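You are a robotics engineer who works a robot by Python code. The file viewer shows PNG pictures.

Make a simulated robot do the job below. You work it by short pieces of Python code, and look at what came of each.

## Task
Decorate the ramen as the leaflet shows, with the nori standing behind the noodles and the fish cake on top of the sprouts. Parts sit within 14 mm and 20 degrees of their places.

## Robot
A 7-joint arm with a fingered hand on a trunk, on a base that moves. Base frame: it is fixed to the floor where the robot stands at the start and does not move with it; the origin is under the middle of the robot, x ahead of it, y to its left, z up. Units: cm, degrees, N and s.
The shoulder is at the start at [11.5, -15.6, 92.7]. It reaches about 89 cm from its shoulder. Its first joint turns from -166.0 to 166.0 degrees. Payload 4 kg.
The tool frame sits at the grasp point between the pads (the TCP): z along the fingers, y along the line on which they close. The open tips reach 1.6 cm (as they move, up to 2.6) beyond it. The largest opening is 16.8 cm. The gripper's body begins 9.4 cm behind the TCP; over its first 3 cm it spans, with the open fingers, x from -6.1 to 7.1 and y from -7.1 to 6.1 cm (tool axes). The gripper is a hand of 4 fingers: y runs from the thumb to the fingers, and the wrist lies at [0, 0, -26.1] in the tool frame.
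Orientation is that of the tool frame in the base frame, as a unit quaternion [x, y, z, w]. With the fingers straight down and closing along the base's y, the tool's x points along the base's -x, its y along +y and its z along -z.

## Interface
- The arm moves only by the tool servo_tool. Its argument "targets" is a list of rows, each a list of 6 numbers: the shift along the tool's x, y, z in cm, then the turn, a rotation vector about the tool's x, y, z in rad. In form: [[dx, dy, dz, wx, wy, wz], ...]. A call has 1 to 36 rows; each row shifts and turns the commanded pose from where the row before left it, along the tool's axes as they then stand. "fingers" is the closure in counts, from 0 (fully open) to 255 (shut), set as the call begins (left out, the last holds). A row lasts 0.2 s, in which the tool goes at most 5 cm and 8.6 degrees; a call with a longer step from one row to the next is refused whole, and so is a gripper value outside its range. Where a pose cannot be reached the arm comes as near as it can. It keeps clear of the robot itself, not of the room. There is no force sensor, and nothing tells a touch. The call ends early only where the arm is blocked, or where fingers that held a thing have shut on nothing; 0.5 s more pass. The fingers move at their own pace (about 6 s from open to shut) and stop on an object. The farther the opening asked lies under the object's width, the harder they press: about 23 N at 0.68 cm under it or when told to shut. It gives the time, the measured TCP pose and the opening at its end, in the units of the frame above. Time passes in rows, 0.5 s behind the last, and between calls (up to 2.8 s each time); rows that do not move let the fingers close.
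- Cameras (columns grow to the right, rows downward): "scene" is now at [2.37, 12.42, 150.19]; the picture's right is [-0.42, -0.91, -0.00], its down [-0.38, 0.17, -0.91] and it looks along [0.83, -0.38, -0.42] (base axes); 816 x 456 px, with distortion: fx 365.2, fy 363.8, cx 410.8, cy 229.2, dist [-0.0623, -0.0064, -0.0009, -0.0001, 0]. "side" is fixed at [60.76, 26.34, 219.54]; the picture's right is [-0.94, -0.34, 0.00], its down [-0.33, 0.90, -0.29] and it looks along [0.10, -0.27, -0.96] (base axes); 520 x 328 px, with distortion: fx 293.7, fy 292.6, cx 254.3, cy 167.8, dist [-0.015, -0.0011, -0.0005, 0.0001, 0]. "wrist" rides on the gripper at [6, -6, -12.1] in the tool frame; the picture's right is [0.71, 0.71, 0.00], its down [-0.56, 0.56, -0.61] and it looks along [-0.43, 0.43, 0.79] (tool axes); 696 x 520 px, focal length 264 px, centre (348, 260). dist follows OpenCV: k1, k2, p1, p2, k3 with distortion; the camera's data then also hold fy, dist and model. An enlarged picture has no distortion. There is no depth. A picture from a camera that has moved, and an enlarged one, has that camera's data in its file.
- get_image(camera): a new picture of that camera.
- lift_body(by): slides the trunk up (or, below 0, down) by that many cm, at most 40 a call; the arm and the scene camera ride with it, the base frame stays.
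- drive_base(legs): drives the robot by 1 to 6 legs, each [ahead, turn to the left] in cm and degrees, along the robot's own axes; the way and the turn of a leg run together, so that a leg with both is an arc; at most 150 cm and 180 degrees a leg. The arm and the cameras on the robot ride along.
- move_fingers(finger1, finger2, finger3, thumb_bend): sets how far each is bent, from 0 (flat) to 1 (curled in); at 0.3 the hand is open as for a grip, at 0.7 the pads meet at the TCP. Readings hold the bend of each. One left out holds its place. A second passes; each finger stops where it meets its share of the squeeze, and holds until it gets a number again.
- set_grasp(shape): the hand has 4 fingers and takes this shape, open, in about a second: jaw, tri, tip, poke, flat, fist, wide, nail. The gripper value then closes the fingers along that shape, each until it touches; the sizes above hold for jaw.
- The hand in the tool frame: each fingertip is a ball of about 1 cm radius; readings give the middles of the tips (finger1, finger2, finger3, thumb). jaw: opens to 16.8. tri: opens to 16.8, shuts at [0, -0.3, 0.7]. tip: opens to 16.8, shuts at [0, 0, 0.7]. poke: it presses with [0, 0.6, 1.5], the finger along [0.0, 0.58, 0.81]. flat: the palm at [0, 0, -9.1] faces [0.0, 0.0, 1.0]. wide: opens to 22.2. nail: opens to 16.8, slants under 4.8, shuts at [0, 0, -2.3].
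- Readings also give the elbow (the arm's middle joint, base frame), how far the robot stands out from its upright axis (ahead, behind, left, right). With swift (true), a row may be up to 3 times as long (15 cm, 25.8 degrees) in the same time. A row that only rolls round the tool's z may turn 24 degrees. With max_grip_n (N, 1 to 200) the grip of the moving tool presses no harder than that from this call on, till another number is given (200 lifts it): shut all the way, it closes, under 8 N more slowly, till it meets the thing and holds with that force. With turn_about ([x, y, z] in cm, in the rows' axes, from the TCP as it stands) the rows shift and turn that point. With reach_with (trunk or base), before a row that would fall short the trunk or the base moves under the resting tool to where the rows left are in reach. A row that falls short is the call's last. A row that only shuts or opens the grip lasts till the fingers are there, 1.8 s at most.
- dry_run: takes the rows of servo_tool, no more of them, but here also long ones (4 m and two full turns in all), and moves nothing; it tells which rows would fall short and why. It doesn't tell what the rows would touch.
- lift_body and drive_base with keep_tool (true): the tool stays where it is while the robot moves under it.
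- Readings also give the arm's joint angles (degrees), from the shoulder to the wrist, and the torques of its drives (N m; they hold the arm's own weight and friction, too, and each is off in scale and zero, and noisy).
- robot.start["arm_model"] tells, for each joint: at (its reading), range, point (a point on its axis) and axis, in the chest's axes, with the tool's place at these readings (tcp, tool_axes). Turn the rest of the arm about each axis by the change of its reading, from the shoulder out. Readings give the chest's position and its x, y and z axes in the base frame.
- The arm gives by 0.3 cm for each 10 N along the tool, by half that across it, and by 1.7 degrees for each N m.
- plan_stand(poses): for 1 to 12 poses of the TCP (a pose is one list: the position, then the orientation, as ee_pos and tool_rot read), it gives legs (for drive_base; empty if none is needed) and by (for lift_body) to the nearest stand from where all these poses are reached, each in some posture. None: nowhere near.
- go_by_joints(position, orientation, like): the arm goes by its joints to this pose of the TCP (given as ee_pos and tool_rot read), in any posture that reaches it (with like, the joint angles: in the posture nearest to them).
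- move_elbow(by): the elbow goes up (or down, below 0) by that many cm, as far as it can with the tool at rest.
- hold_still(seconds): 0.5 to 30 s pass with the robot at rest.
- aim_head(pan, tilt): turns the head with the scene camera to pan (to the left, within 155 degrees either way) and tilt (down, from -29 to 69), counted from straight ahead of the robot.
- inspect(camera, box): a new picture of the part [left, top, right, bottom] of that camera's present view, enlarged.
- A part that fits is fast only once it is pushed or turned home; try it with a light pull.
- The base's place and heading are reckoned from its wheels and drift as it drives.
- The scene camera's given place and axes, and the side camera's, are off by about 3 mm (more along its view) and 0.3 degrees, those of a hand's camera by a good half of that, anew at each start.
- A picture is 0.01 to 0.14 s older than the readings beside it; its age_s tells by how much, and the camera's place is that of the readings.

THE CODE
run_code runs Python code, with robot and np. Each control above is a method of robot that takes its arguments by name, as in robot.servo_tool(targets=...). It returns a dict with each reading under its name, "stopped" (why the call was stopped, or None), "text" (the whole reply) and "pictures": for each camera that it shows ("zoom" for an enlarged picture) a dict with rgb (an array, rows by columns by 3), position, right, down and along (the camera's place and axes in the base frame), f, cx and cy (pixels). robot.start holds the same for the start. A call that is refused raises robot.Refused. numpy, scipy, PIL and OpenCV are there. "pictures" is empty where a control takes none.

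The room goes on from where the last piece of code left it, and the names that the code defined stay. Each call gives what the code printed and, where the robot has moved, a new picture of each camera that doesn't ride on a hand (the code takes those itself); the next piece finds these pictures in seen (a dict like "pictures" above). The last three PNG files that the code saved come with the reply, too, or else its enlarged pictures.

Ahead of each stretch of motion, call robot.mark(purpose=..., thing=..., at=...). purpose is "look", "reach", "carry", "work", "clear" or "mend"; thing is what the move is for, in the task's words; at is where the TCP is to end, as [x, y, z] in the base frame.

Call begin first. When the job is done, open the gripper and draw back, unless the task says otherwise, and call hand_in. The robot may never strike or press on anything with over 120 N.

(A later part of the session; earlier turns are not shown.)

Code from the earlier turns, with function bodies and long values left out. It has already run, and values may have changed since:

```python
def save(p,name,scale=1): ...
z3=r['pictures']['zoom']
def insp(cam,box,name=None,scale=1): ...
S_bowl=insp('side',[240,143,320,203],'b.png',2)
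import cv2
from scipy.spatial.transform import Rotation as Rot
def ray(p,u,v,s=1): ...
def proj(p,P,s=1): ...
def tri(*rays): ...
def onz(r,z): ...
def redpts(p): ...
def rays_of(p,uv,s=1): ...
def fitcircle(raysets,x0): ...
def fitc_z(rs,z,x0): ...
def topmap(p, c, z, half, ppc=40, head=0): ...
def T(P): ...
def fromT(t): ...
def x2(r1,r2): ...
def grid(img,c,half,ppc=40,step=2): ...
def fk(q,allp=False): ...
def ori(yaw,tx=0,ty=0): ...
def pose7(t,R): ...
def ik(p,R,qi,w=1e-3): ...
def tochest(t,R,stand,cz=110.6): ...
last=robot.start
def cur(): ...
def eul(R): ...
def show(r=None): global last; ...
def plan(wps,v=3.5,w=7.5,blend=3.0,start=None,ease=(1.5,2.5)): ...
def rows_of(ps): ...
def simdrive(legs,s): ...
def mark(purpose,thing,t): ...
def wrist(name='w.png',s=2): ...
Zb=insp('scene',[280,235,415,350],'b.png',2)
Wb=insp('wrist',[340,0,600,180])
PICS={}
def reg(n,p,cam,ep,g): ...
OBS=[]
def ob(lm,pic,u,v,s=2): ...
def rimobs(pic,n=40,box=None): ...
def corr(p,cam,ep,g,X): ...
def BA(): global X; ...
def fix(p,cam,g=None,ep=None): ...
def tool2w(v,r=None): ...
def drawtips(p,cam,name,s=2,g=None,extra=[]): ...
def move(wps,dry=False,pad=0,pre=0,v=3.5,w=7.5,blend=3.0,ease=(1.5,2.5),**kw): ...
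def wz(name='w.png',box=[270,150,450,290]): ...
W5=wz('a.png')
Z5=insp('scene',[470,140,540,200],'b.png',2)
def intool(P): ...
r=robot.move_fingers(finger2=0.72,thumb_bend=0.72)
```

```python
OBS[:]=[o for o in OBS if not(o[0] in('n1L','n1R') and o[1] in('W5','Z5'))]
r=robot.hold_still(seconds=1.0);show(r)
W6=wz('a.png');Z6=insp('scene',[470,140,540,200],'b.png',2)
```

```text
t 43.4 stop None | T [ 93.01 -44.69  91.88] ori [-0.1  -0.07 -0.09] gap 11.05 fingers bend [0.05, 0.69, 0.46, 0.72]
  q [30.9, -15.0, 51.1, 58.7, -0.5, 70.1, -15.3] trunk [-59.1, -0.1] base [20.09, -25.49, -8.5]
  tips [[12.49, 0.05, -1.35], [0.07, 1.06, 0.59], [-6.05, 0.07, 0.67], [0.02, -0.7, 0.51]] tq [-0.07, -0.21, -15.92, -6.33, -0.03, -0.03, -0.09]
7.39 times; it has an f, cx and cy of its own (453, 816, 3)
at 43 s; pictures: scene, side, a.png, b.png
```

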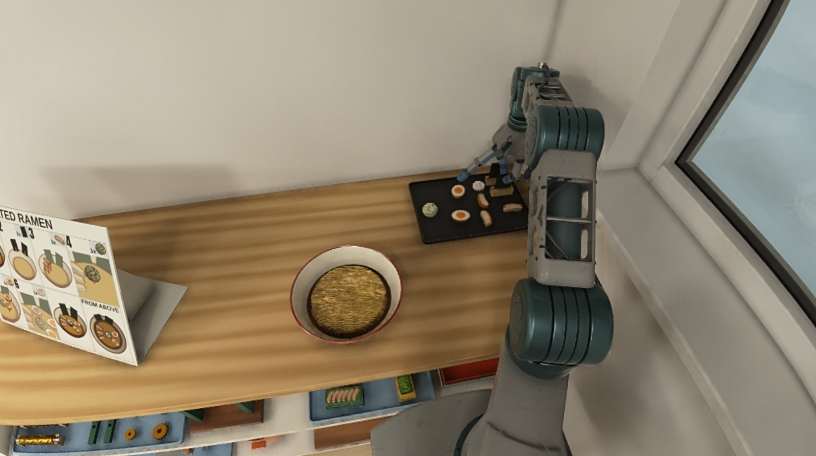

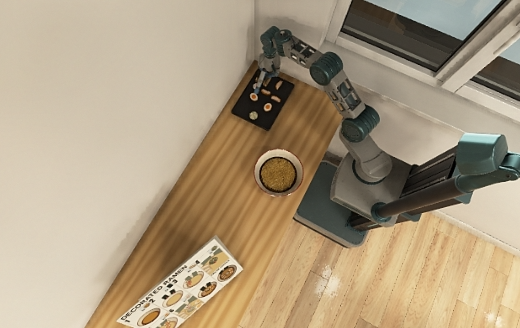

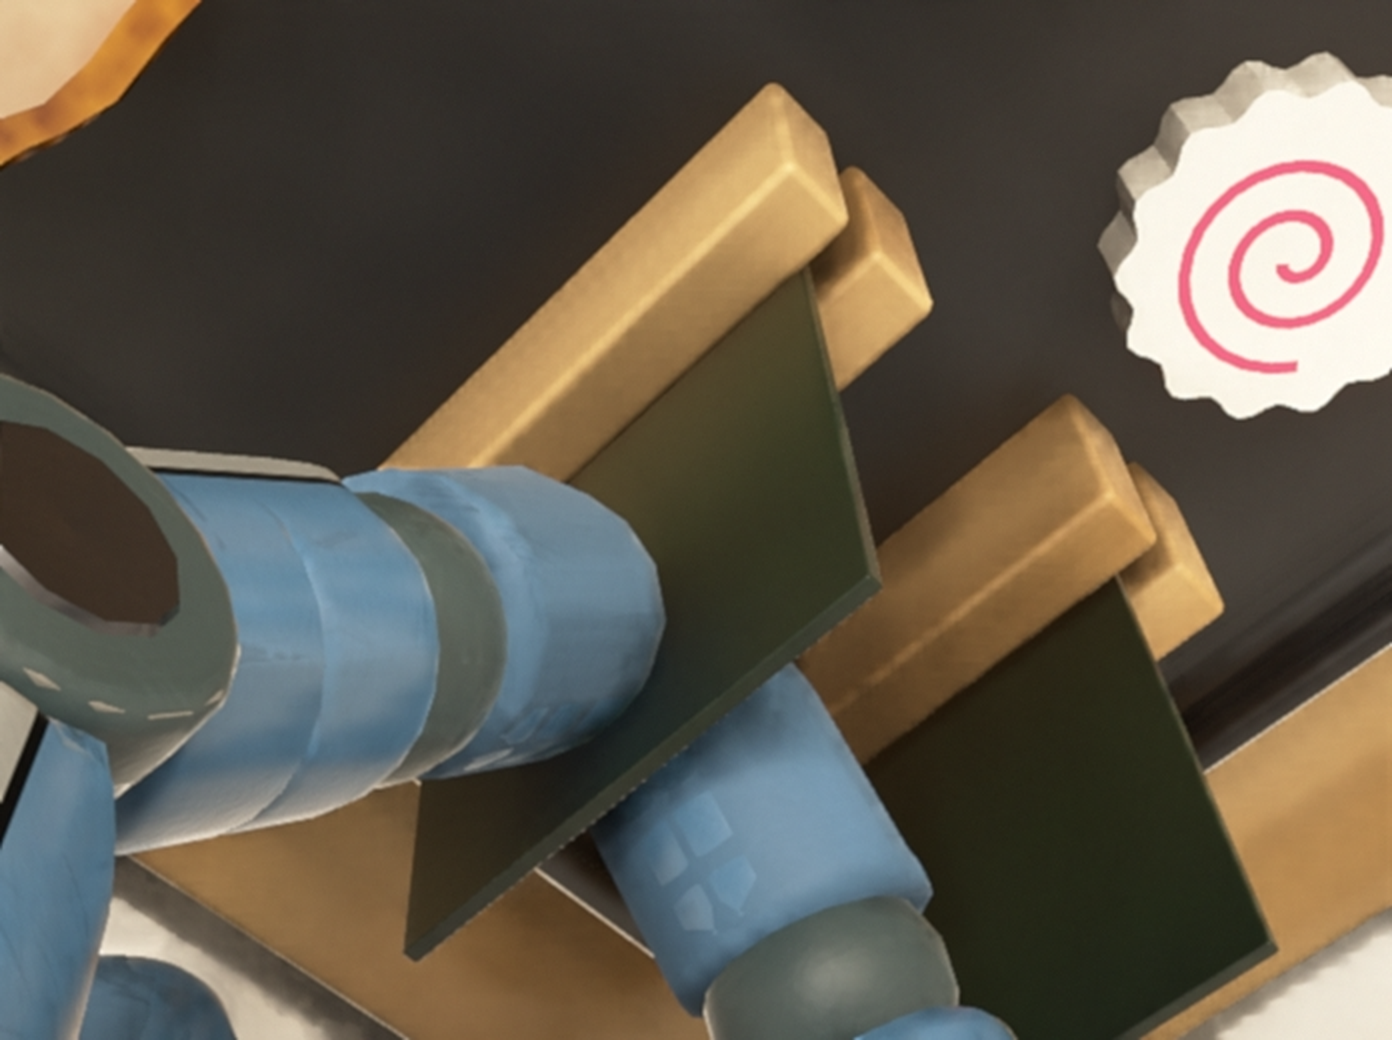

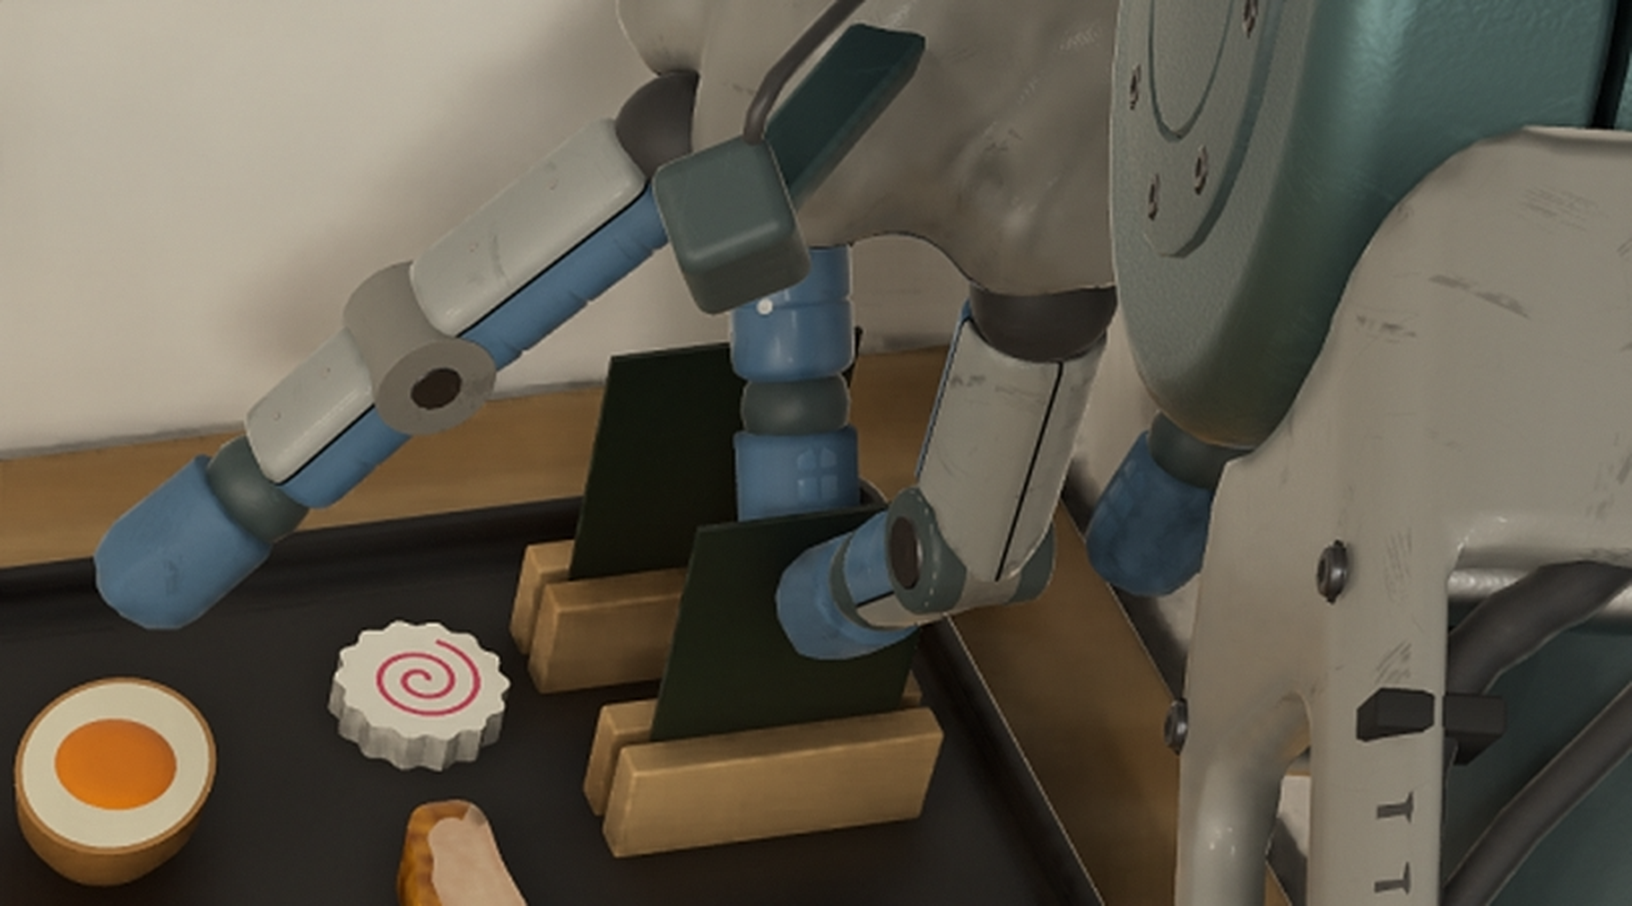

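```python
cmd=(np.array([93.0,-44.66,91.94]),ori(0))
def move(wps,dry=False,pad=0,pre=0,v=3.5,w=7.5,blend=3.0,ease=(1.5,2.5),**kw):
    global cmd
    ps=plan(wps,v,w,blend,cmd,ease);rows=[[0.]*6]*pre+rows_of(ps)+[[0.]*6]*pad
    print(len(rows),'rows')
    if dry:
        print(robot.dry_run(targets=rows[:36])['text']);return ps
    assert len(rows)<=36
    r=robot.servo_tool(targets=rows,**kw);show(r)
    cmd=ps[-1] if not r['stopped'] else None
    print('  err',cur()[0]-ps[-1][0])
    if r['stopped']: print(r['text'])
    return r
mark('carry','nori',(73.8,2.1,96.2))
r=move([((92.95,-44.66,95.6),ori(0))],v=1.2)
W7=wz('a.png');Z7=insp('scene',[470,130,540,195],'b.png',2)
BA()
fZb=fix(Zb,'scene','s1');fSb=fix(S_bowl,'side');fWb=fix(Wb,'wrist','w3');fz3=fix(z3,'scene','s0',0)
sa=rays_of(fZb,[(504,548),(1162,485),(870,227),(810,809),(570,368),(1085,317),(1080,688),(590,735),(700,268)],2)
sb=rays_of(fSb,[(293,340),(704,350),(497,147),(500,542),(350,209),(641,205),(350,480),(646,484)],2)
sc_=rays_of(fWb,[(110,90),(135,220),(200,310),(320,349),(450,315),(560,225),(620,130)],1)
sd=rays_of(fz3,[(470,530),(478,470),(500,425),(550,374),(480,595),(497,630),(1136,510),(1128,455),(1100,405),(1050,352),(1128,570),(1113,603)],2)
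x,e=fitcircle([sa,sb,sc_,sd],[63,-11,90,8.7]);print('soup',T(x[:3]),x[3],e)
bc=fromT([64.61,-1.27,0])
for zz in np.arange(90.4,91.8,0.1):
    ms=[cv2.GaussianBlur(topmap(p,bc,zz,5,30)[...,1].astype(float),(0,0),1.5) for p in(fZb,fSb,fz3)]
    ms=[m-cv2.GaussianBlur(m,(0,0),10) for m in ms]
    print(round(zz,1),[round(np.corrcoef(ms[i].ravel(),ms[j].ravel())[0,1],2) for i,j in((0,1),(0,2),(1,2))])
```

```text
5 rows
t 44.7 stop None | T [ 93.15 -44.77  95.63] ori [-0.1  -0.07 -0.09] gap 11.04 fingers bend [0.05, 0.69, 0.46, 0.72]
  q [29.9, -13.7, 48.9, 55.3, -0.7, 75.7, -15.5] trunk [-59.1, -0.1] base [20.09, -25.49, -8.5]
  tips [[12.49, 0.05, -1.35], [-0.03, 1.14, 0.71], [-6.05, 0.07, 0.67], [-0.02, -0.62, 0.55]] tq [-0.49, -0.07, -15.45, -6.94, -0.02, 0.05, -0.12]
  err [ 0.2  -0.11  0.03]
6.81 times; it has an f, cx and cy of its own (453, 816, 3)
scene [-0.01 -0.5   0.04] [-0.   -0.04  0.07]
side [-0.02  0.09 -0.32] [-0.07 -0.06 -0.07]
wrist [-0.04 -0.09  0.07] [-0.16  0.02  0.07]
drift [0.74 0.26] 0.07028393763624705
eggA [ 94.54 -32.61  87.23] [0.12 0.11 0.18]
eggB [ 85.57 -30.89  87.2 ] [0.13 0.12 0.2 ]
fish [ 96.74 -39.3   86.24] [0.13 0.11 0.19]
n1L [ 97.59 -42.4   92.52] [0.16 0.15 0.21]
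n1R [ 97.47 -47.11  92.59] [0.13 0.14 0.2 ]
n2L [ 92.92 -42.34  92.64] [0.12 0.11 0.19]
n2R [ 92.97 -47.14  92.57] [0.12 0.13 0.19]
pA1 [ 86.63 -43.59  86.52] [0.11 0.11 0.19]
pB1 [ 88.72 -38.96  86.53] [0.12 0.11 0.18]
pC1 [ 82.38 -37.25  86.47] [0.11 0.11 0.18]
pC2 [ 86.36 -37.12  86.52] [0.11 0.11 0.18]
r1L [ 96.78 -41.8   87.49] [0.13 0.12 0.2 ]
r1Lb [ 96.83 -41.77  85.43] [0.13 0.12 0.19]
r2L [ 92.26 -41.77  87.66] [0.12 0.11 0.19]
r2Lb [ 92.27 -41.79  85.47] [0.12 0.11 0.19]
r2R [ 92.25 -47.67  87.68] [0.14 0.15 0.21]
spiral [ 97.72 -39.9   86.25] [0.13 0.11 0.19]
tFR [ 50.22 -54.25  84.78] [0.13 0.19 0.24]
rim [64.62 -1.23 93.67] 10.988903632062826 [0.12 0.12 0.18 0.03]
soup [64.62 -1.23 89.92] 8.708141270566204 0.09037751553527505
90.4 [np.float64(-0.07), np.float64(-0.22), np.float64(-0.03)]
90.5 [np.float64(-0.21), np.float64(-0.34), np.float64(-0.04)]
90.6 [np.float64(-0.36), np.float64(-0.37), np.float64(0.0)]
90.7 [np.float64(-0.36), np.float64(-0.19), np.float64(-0.12)]
90.8 [np.float64(-0.08), np.float64(0.21), np.float64(-0.34)]
90.9 [np.float64(0.43), np.float64(0.68), np.float64(-0.03)]
91.0 [np.float64(0.85), np.float64(0.93), np.float64(0.74)]
91.1 [np.float64(0.82), np.float64(0.78), np.float64(0.47)]
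91.2 [np.float64(0.36), np.float64(0.33), np.float64(-0.36)]
91.3 [np.float64(-0.16), np.float64(-0.14), np.float64(-0.3)]
91.4 [np.float64(-0.41), np.float64(-0.39), np.float64(0.03)]
91.5 [np.float64(-0.37), np.float64(-0.39), np.float64(0.01)]
91.6 [np.float64(-0.2), np.float64(-0.26), np.float64(-0.05)]
91.7 [np.float64(-0.06), np.float64(-0.11), np.float64(0.01)]
at 45 s; pictures: scene, side, a.png, b.png
```

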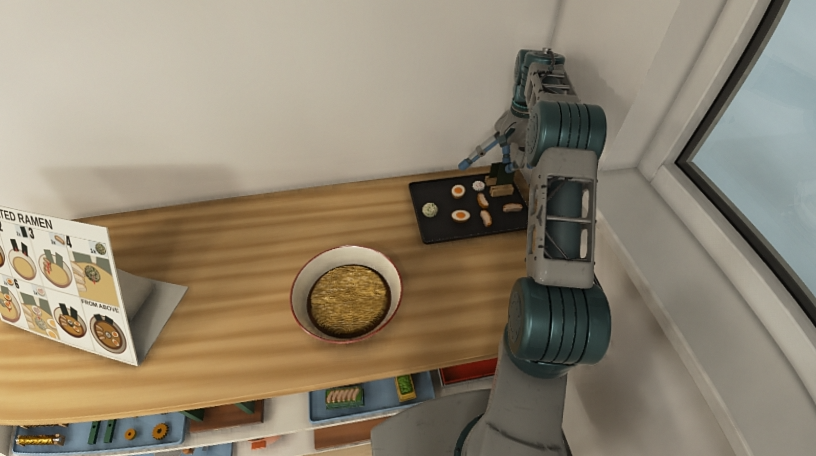

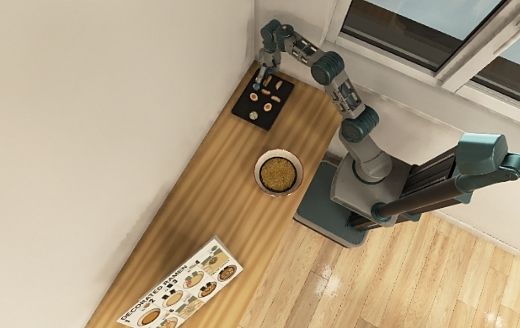

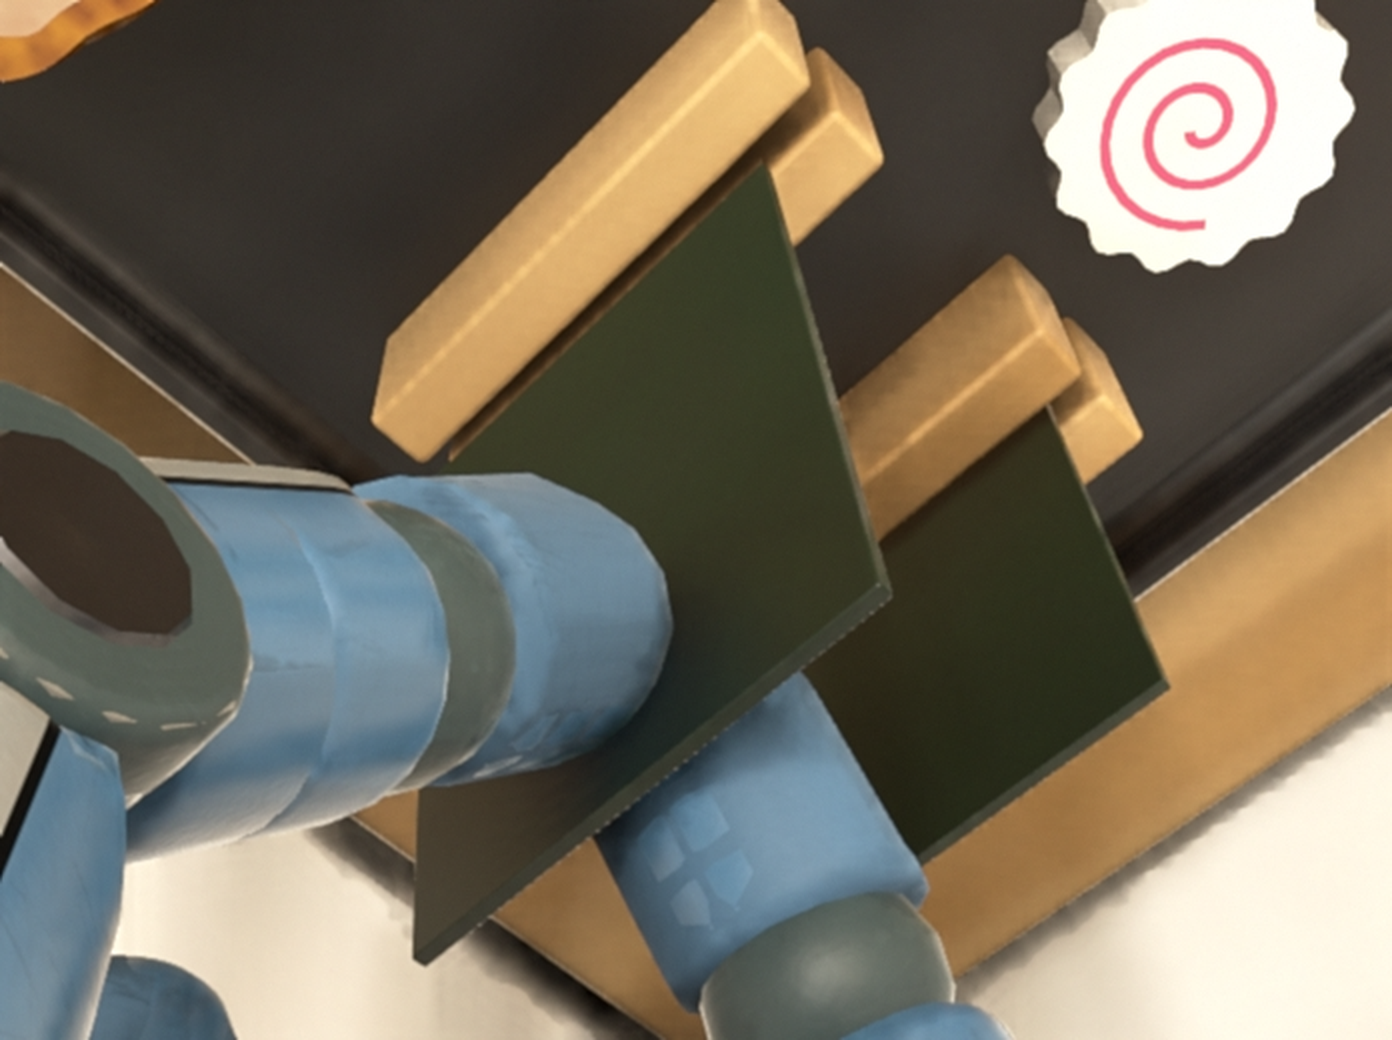

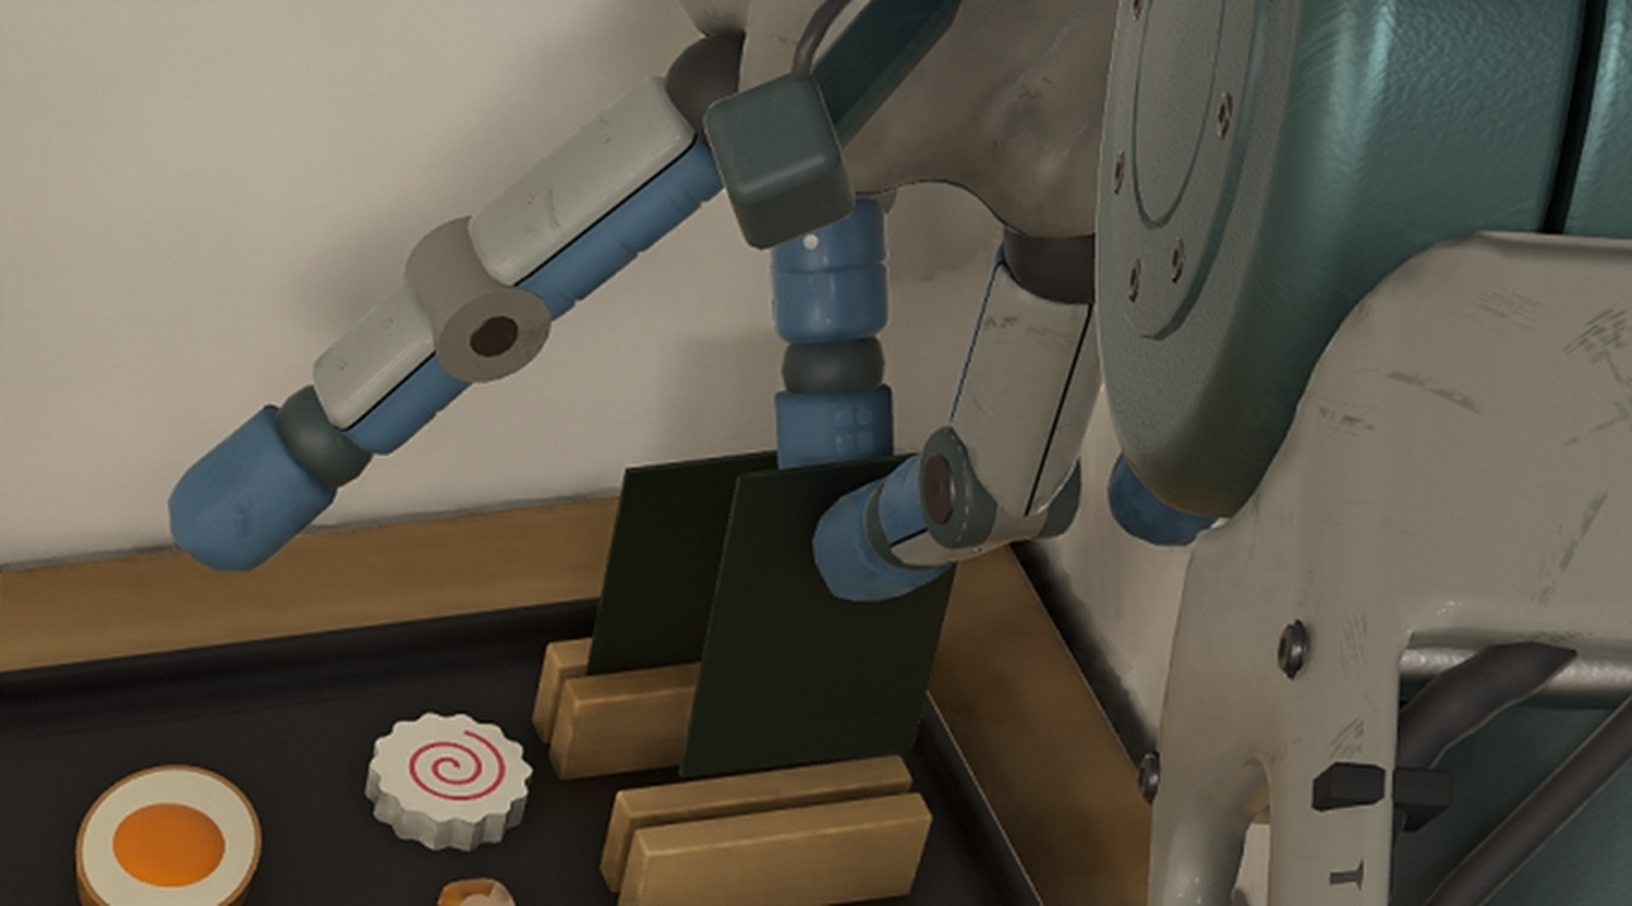

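```python
fW=fix(W7,'wrist');fZ=fix(Z7,'scene','s1')
for nm,a,b in [('TL',(884,592),(738,477)),('BL',(763,165),(680,775))]:
    P,e=tri(ray(fW,*a,2),ray(fZ,*b,2));print(nm,intool(P),e)
P,e=tri(ray(fW,1164,685,2),ray(fZ,626,468,2));print('n1L now',T(P),e)
BC=np.array([64.62,-1.23]);SOUP=89.92;NOOD=91.05
def nori_pose(head,lean,bot,r=7.95,dz=0.15):
    R=ori(head,lean);a=np.radians(head);Pb=np.r_[BC+r*np.array([np.cos(a),np.sin(a)]),SOUP+dz]
    return Pb-R@np.array(bot),R
bot=(0,-0.05,6.4)
for lean in (18,22,26):
    pf,Rf=nori_pose(20,lean,bot);print(lean,pf)
    ph=pf+[0.8,0.3,3.0]
    wp=[((90,-38,101.5),ori(0,0)),((pf[0]+2,pf[1]-3,103),ori(18,lean-3)),(ph,Rf,2.0),(pf,Rf,1.0)]
    ps=move(wp,dry=True,blend=5)
```

```text
TL [ 2.49  0.1  -0.64] [0.04 0.04]
BL [ 2.49 -0.45  6.42] [0.05 0.05]
n1L now [ 97.73 -42.18  92.86] [0.04 0.04]
18 [73.99  2.18 96.14]
22 rows
every row is in reach
fingertips at the last pose, as now bent (base frame): [[71.4, 3.4, 97.4], [74.3, -8.6, 95.1], [74.5, -14.7, 95.5], [72.8, -8.9, 95.9]]
22 [74.39  2.32 95.99]
22 rows
every row is in reach
fingertips at the last pose, as now bent (base frame): [[71.9, 3.6, 97.2], [74.7, -8.5, 94.9], [74.9, -14.6, 95.3], [73.2, -8.8, 95.8]]
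26 [74.77  2.46 95.8 ]
22 rows
every row is in reach
fingertips at the last pose, as now bent (base frame): [[72.4, 3.6, 96.9], [75.0, -8.5, 94.7], [75.2, -14.6, 95.2], [73.6, -8.8, 95.6]]
at 45 s; pictures: scene, side
```

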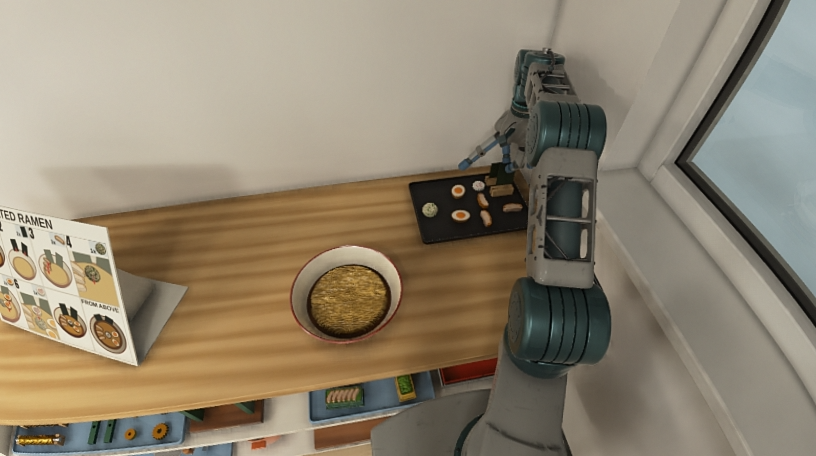

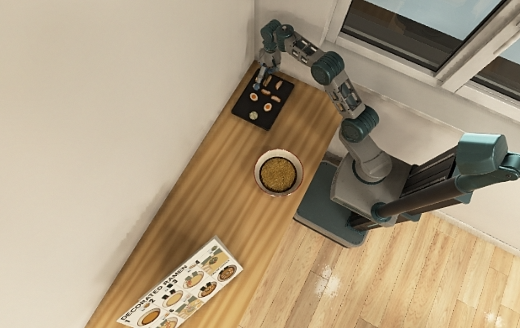

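```python
bot=(0.1,-0.37,6.42)
pf,Rf=nori_pose(20,16,bot,r=8.0);ph=pf+[0.3,0.1,1.7]
wp=[((90,-38,101.5),ori(0,0)),((pf[0]+1.0,pf[1]-1.0,104),ori(19,15)),(ph,Rf,1.8)]
ps=plan(wp,blend=[5,3.5],start=cmd)
def sheet_clear(ps,bot):
    out=[]
    for p,R in ps:
        c=[p+R@(np.array(bot)+[sx,0,0]) for sx in(-2.4,2.4)]
        out.append([round(x,1) for q in c for x in(np.hypot(*(q[:2]-BC)),q[2])])
    return np.array(out)
print(sheet_clear(ps,bot)[-10:])
```

```text
[[21.6 96.8 17.8 96.7]
 [18.6 97.  14.9 97. ]
 [15.7 97.3 12.4 97.2]
 [13.  97.5 10.3 97.5]
 [10.7 97.7  9.  97.6]
 [ 9.4 96.6  8.7 96.6]
 [ 9.  95.1  8.7 95.1]
 [ 8.8 93.5  8.7 93.5]
 [ 8.7 92.3  8.7 92.3]
 [ 8.7 91.8  8.7 91.8]]
at 45 s; pictures: none, as the robot has not moved
```

```python
r=move(wp,blend=[5,3.5])
W8=wz('a.png');Z8=insp('scene',[295,205,385,290],'b.png',2)
```

```text
20 rows
t 49.2 stop None | T [74.42  2.21 97.86] ori [19.72 16.43  0.1 ] gap 11.04 fingers bend [0.05, 0.69, 0.46, 0.72]
  q [-8.2, -23.6, 29.1, 86.3, -19.1, 80.0, 30.3] trunk [-59.1, -0.1] base [20.09, -25.49, -8.5]
  tips [[12.49, 0.05, -1.35], [-0.03, 1.14, 0.71], [-6.05, 0.07, 0.67], [-0.02, -0.62, 0.55]] tq [-0.16, -1.03, -12.52, -5.71, -0.17, 0.2, -0.11]
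  err [-0.05 -0.02  0.02]
5.26 times; it has an f, cx and cy of its own (453, 816, 3)
at 49 s; pictures: scene, side, a.png, b.png
```

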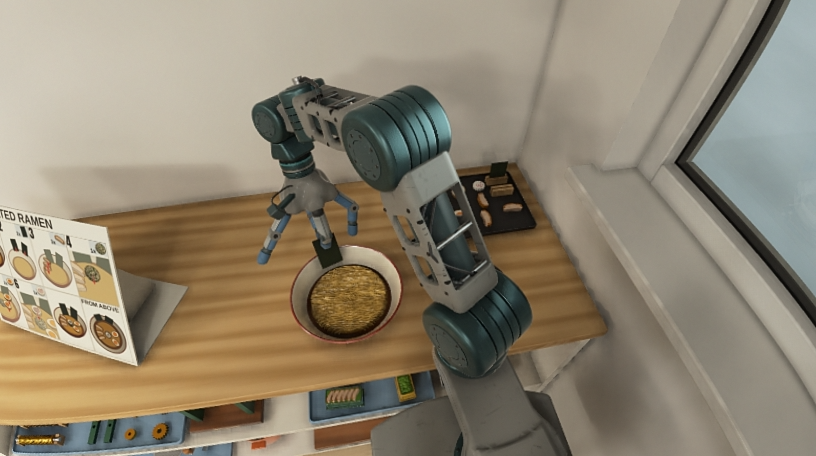

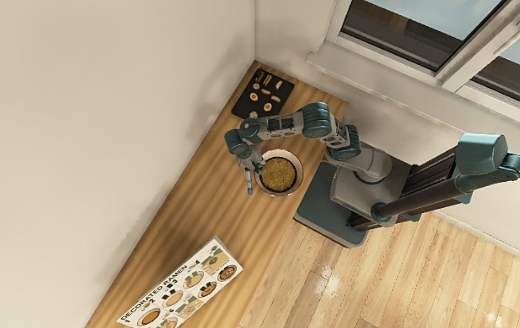

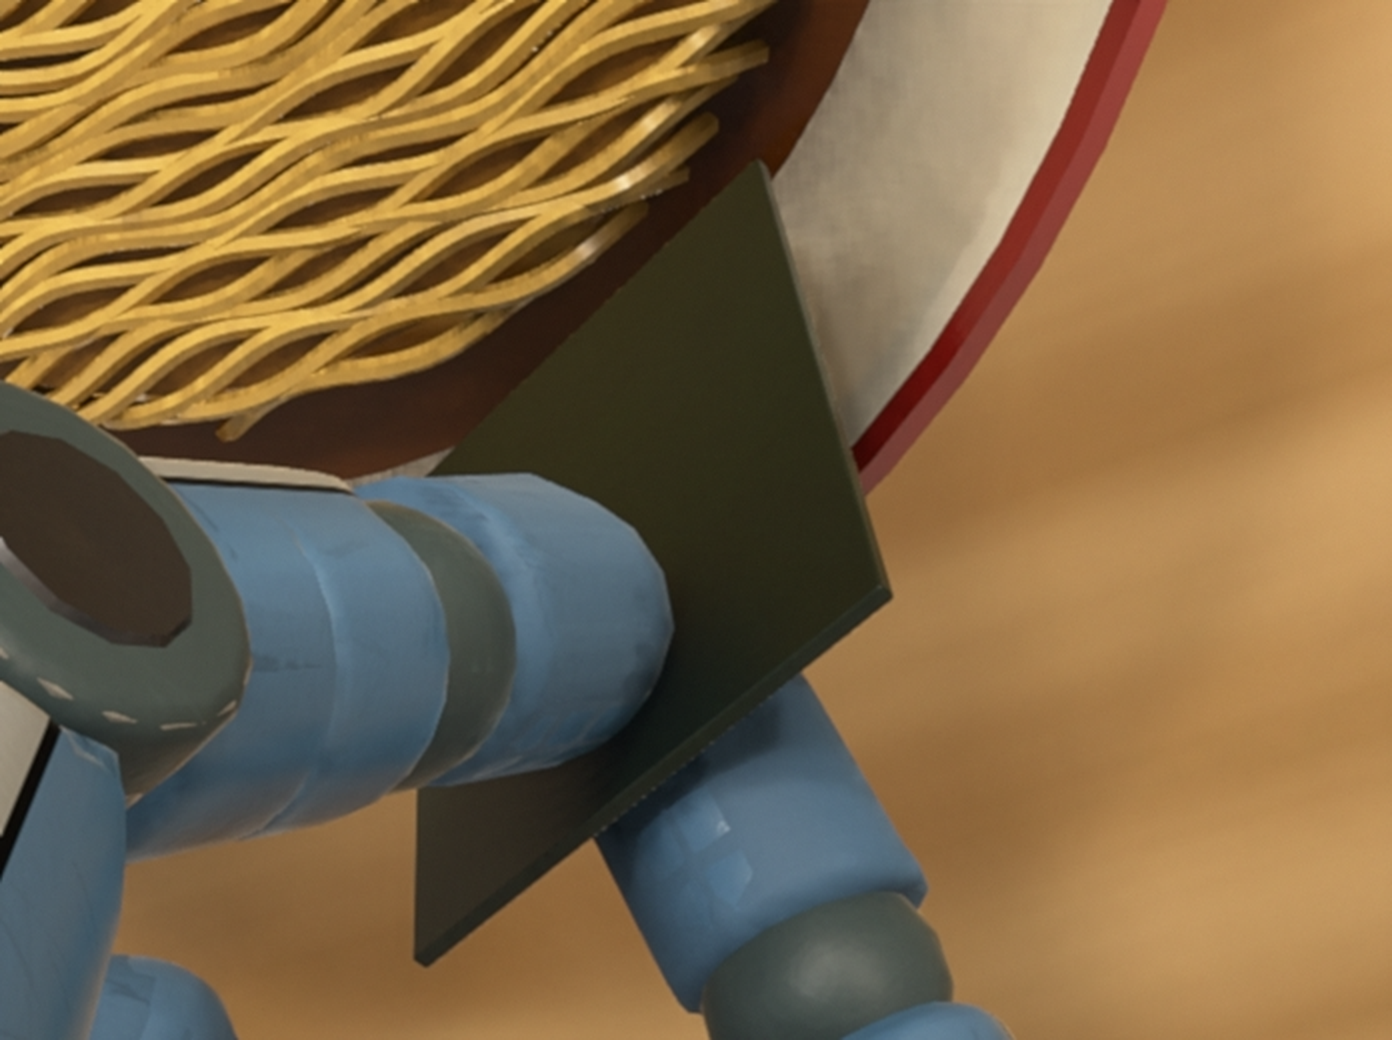

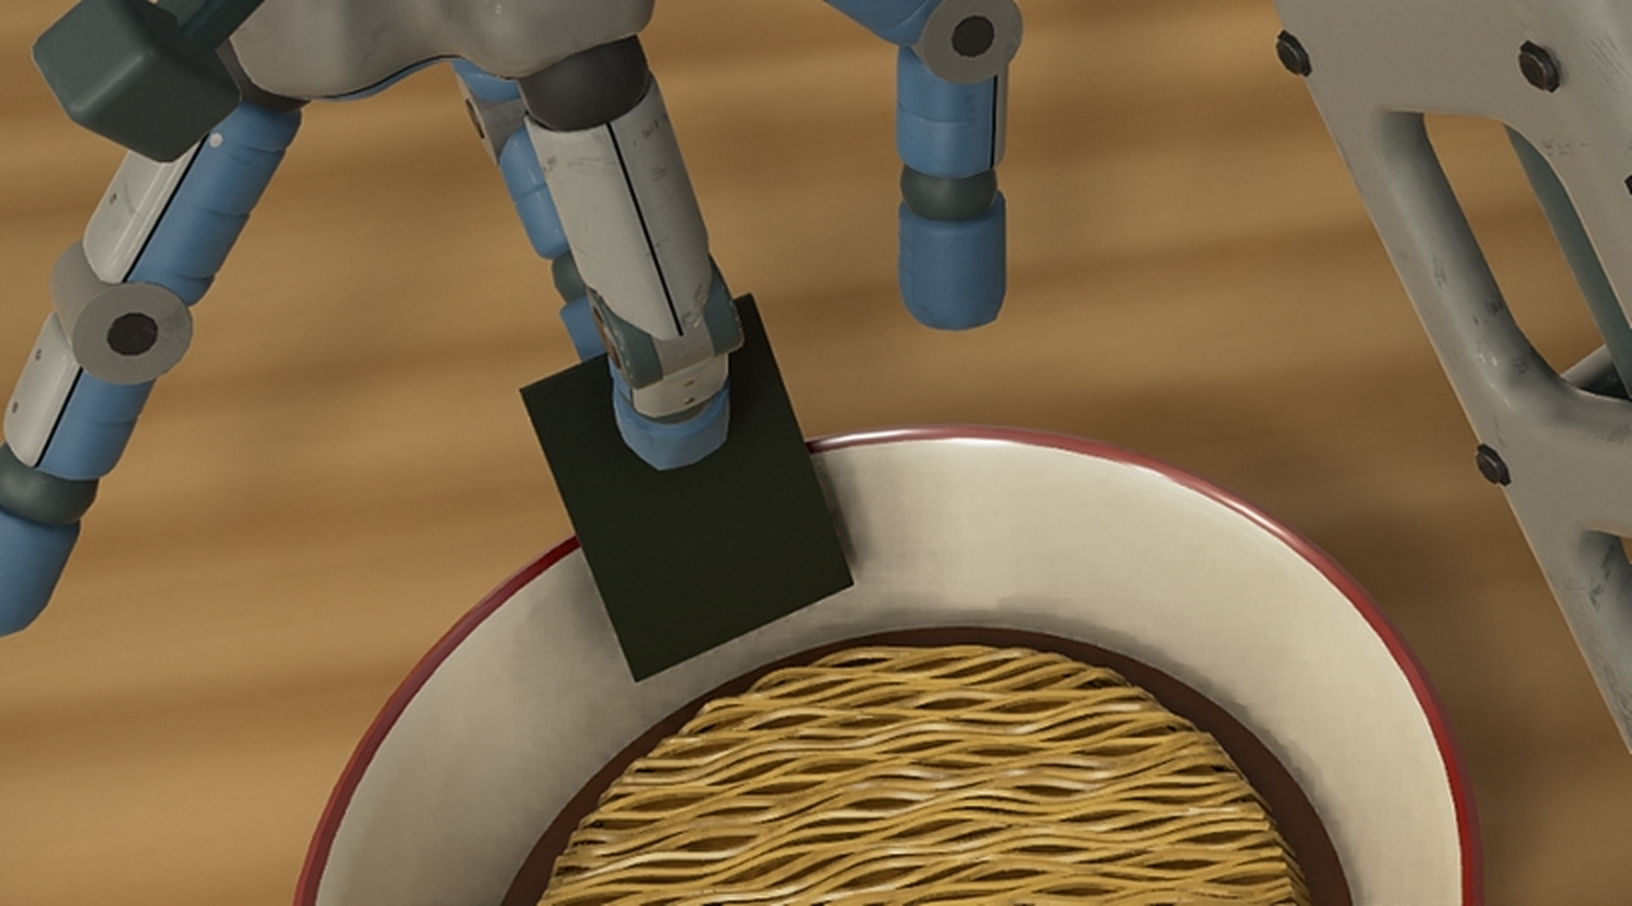

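```python
fW=fix(W8,'wrist');fZ=fix(Z8,'scene','s1')
def polar(P):
    t=T(P);d=t[:2]-BC;return np.array([np.hypot(*d),np.degrees(np.arctan2(d[1],d[0])),t[2]])
for nm,a,b in [('TL',(884,592),(521,389)),('BL',(759,159),(636,683)),('TR',(420,962),(751,294))]:
    P,e=tri(ray(fW,*a,2),ray(fZ,*b,2));print(nm,intool(P),polar(P),e)
def circ(r,z,c=None,a0=0,a1=360):
    c=BC if c is None else c
    return [(c[0]+r*np.cos(a),c[1]+r*np.sin(a),z) for a in np.radians(np.linspace(a0,a1,90))]
foot=[pf+Rf@(np.array(bot)+[s,0,0]) for s in(-2.4,2.4)]
drawtips(W8,'wrist','a.png',extra=[circ(8.71,SOUP,a0=-50,a1=70),circ(10.99,93.67,a0=-50,a1=70),circ(7.6,NOOD,a0=-50,a1=70),foot])
print([polar(onz(ray(fW,*q,2),SOUP)) for q in[(868,0),(830,90),(780,170),(440,452),(370,476)]])
```

```text
TL [ 2.28  0.3  -0.76] [11.11 31.2  98.5 ] [0.01 0.01]
BL [ 2.26 -0.24  6.48] [ 8.61 34.41 91.71] [0.03 0.03]
TR [-2.46  0.32 -0.76] [11.2   6.73 98.51] [0.01 0.01]
[array([ 8.75, 44.31, 89.92]), array([ 8.8 , 38.33, 89.92]), array([ 8.79, 32.27, 89.92]), array([ 8.83, -0.56, 89.92]), array([ 8.84, -6.53, 89.92])]
at 49 s; pictures: a.png
```

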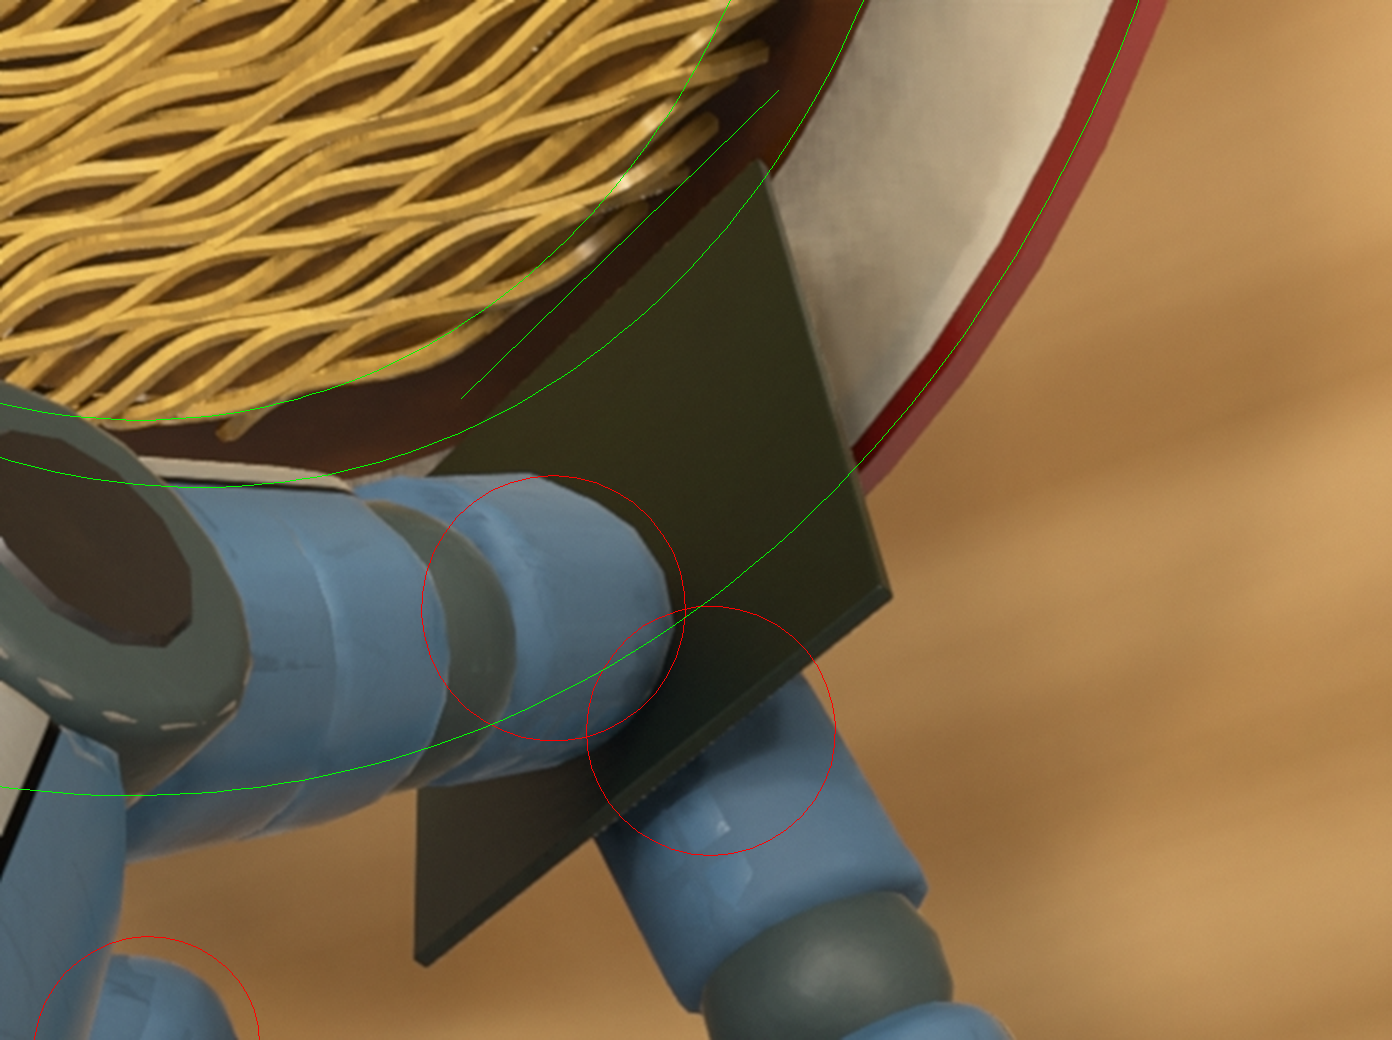

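```python
pf2=pf+[-0.02,0.15,0]
r=move([(pf2,Rf)],v=0.8)
W9=wz('a.png')
mark('clear','nori',pf2)
r=robot.move_fingers(finger2=0.59,thumb_bend=0.655);show(r)
W10=wz('b.png');Z10=insp('scene',[295,205,385,290],'c.png',2)
```

```text
4 rows
t 50.2 stop None | T [74.15  2.34 96.15] ori [19.82 16.35  0.01] gap 11.04 fingers bend [0.05, 0.69, 0.46, 0.72]
  q [-7.0, -26.0, 30.2, 88.3, -16.2, 77.0, 28.4] trunk [-59.1, -0.1] base [20.09, -25.49, -8.5]
  tips [[12.49, 0.05, -1.35], [-0.03, 1.14, 0.71], [-6.05, 0.07, 0.67], [-0.02, -0.62, 0.55]] tq [0.19, -0.84, -12.46, -5.38, -0.14, 0.21, -0.11]
  err [0.   0.05 0.01]
t 51.5 stop None | T [74.15  2.33 96.17] ori [19.72 16.43  0.1 ] gap 11.16 fingers bend [0.05, 0.67, 0.46, 0.65]
  q [-7.0, -26.0, 30.1, 88.4, -16.2, 77.0, 28.4] trunk [-59.1, -0.1] base [20.09, -25.49, -8.5]
  tips [[12.49, 0.05, -1.35], [0.03, 1.72, 0.74], [-6.05, 0.07, 0.67], [0.0, -1.82, 0.7]] tq [-0.24, -0.39, -12.09, -5.66, -0.22, 0.3, -0.07]
5.26 times; it has an f, cx and cy of its own (453, 816, 3)
at 53 s; pictures: scene, side, a.png, b.png, c.png
```

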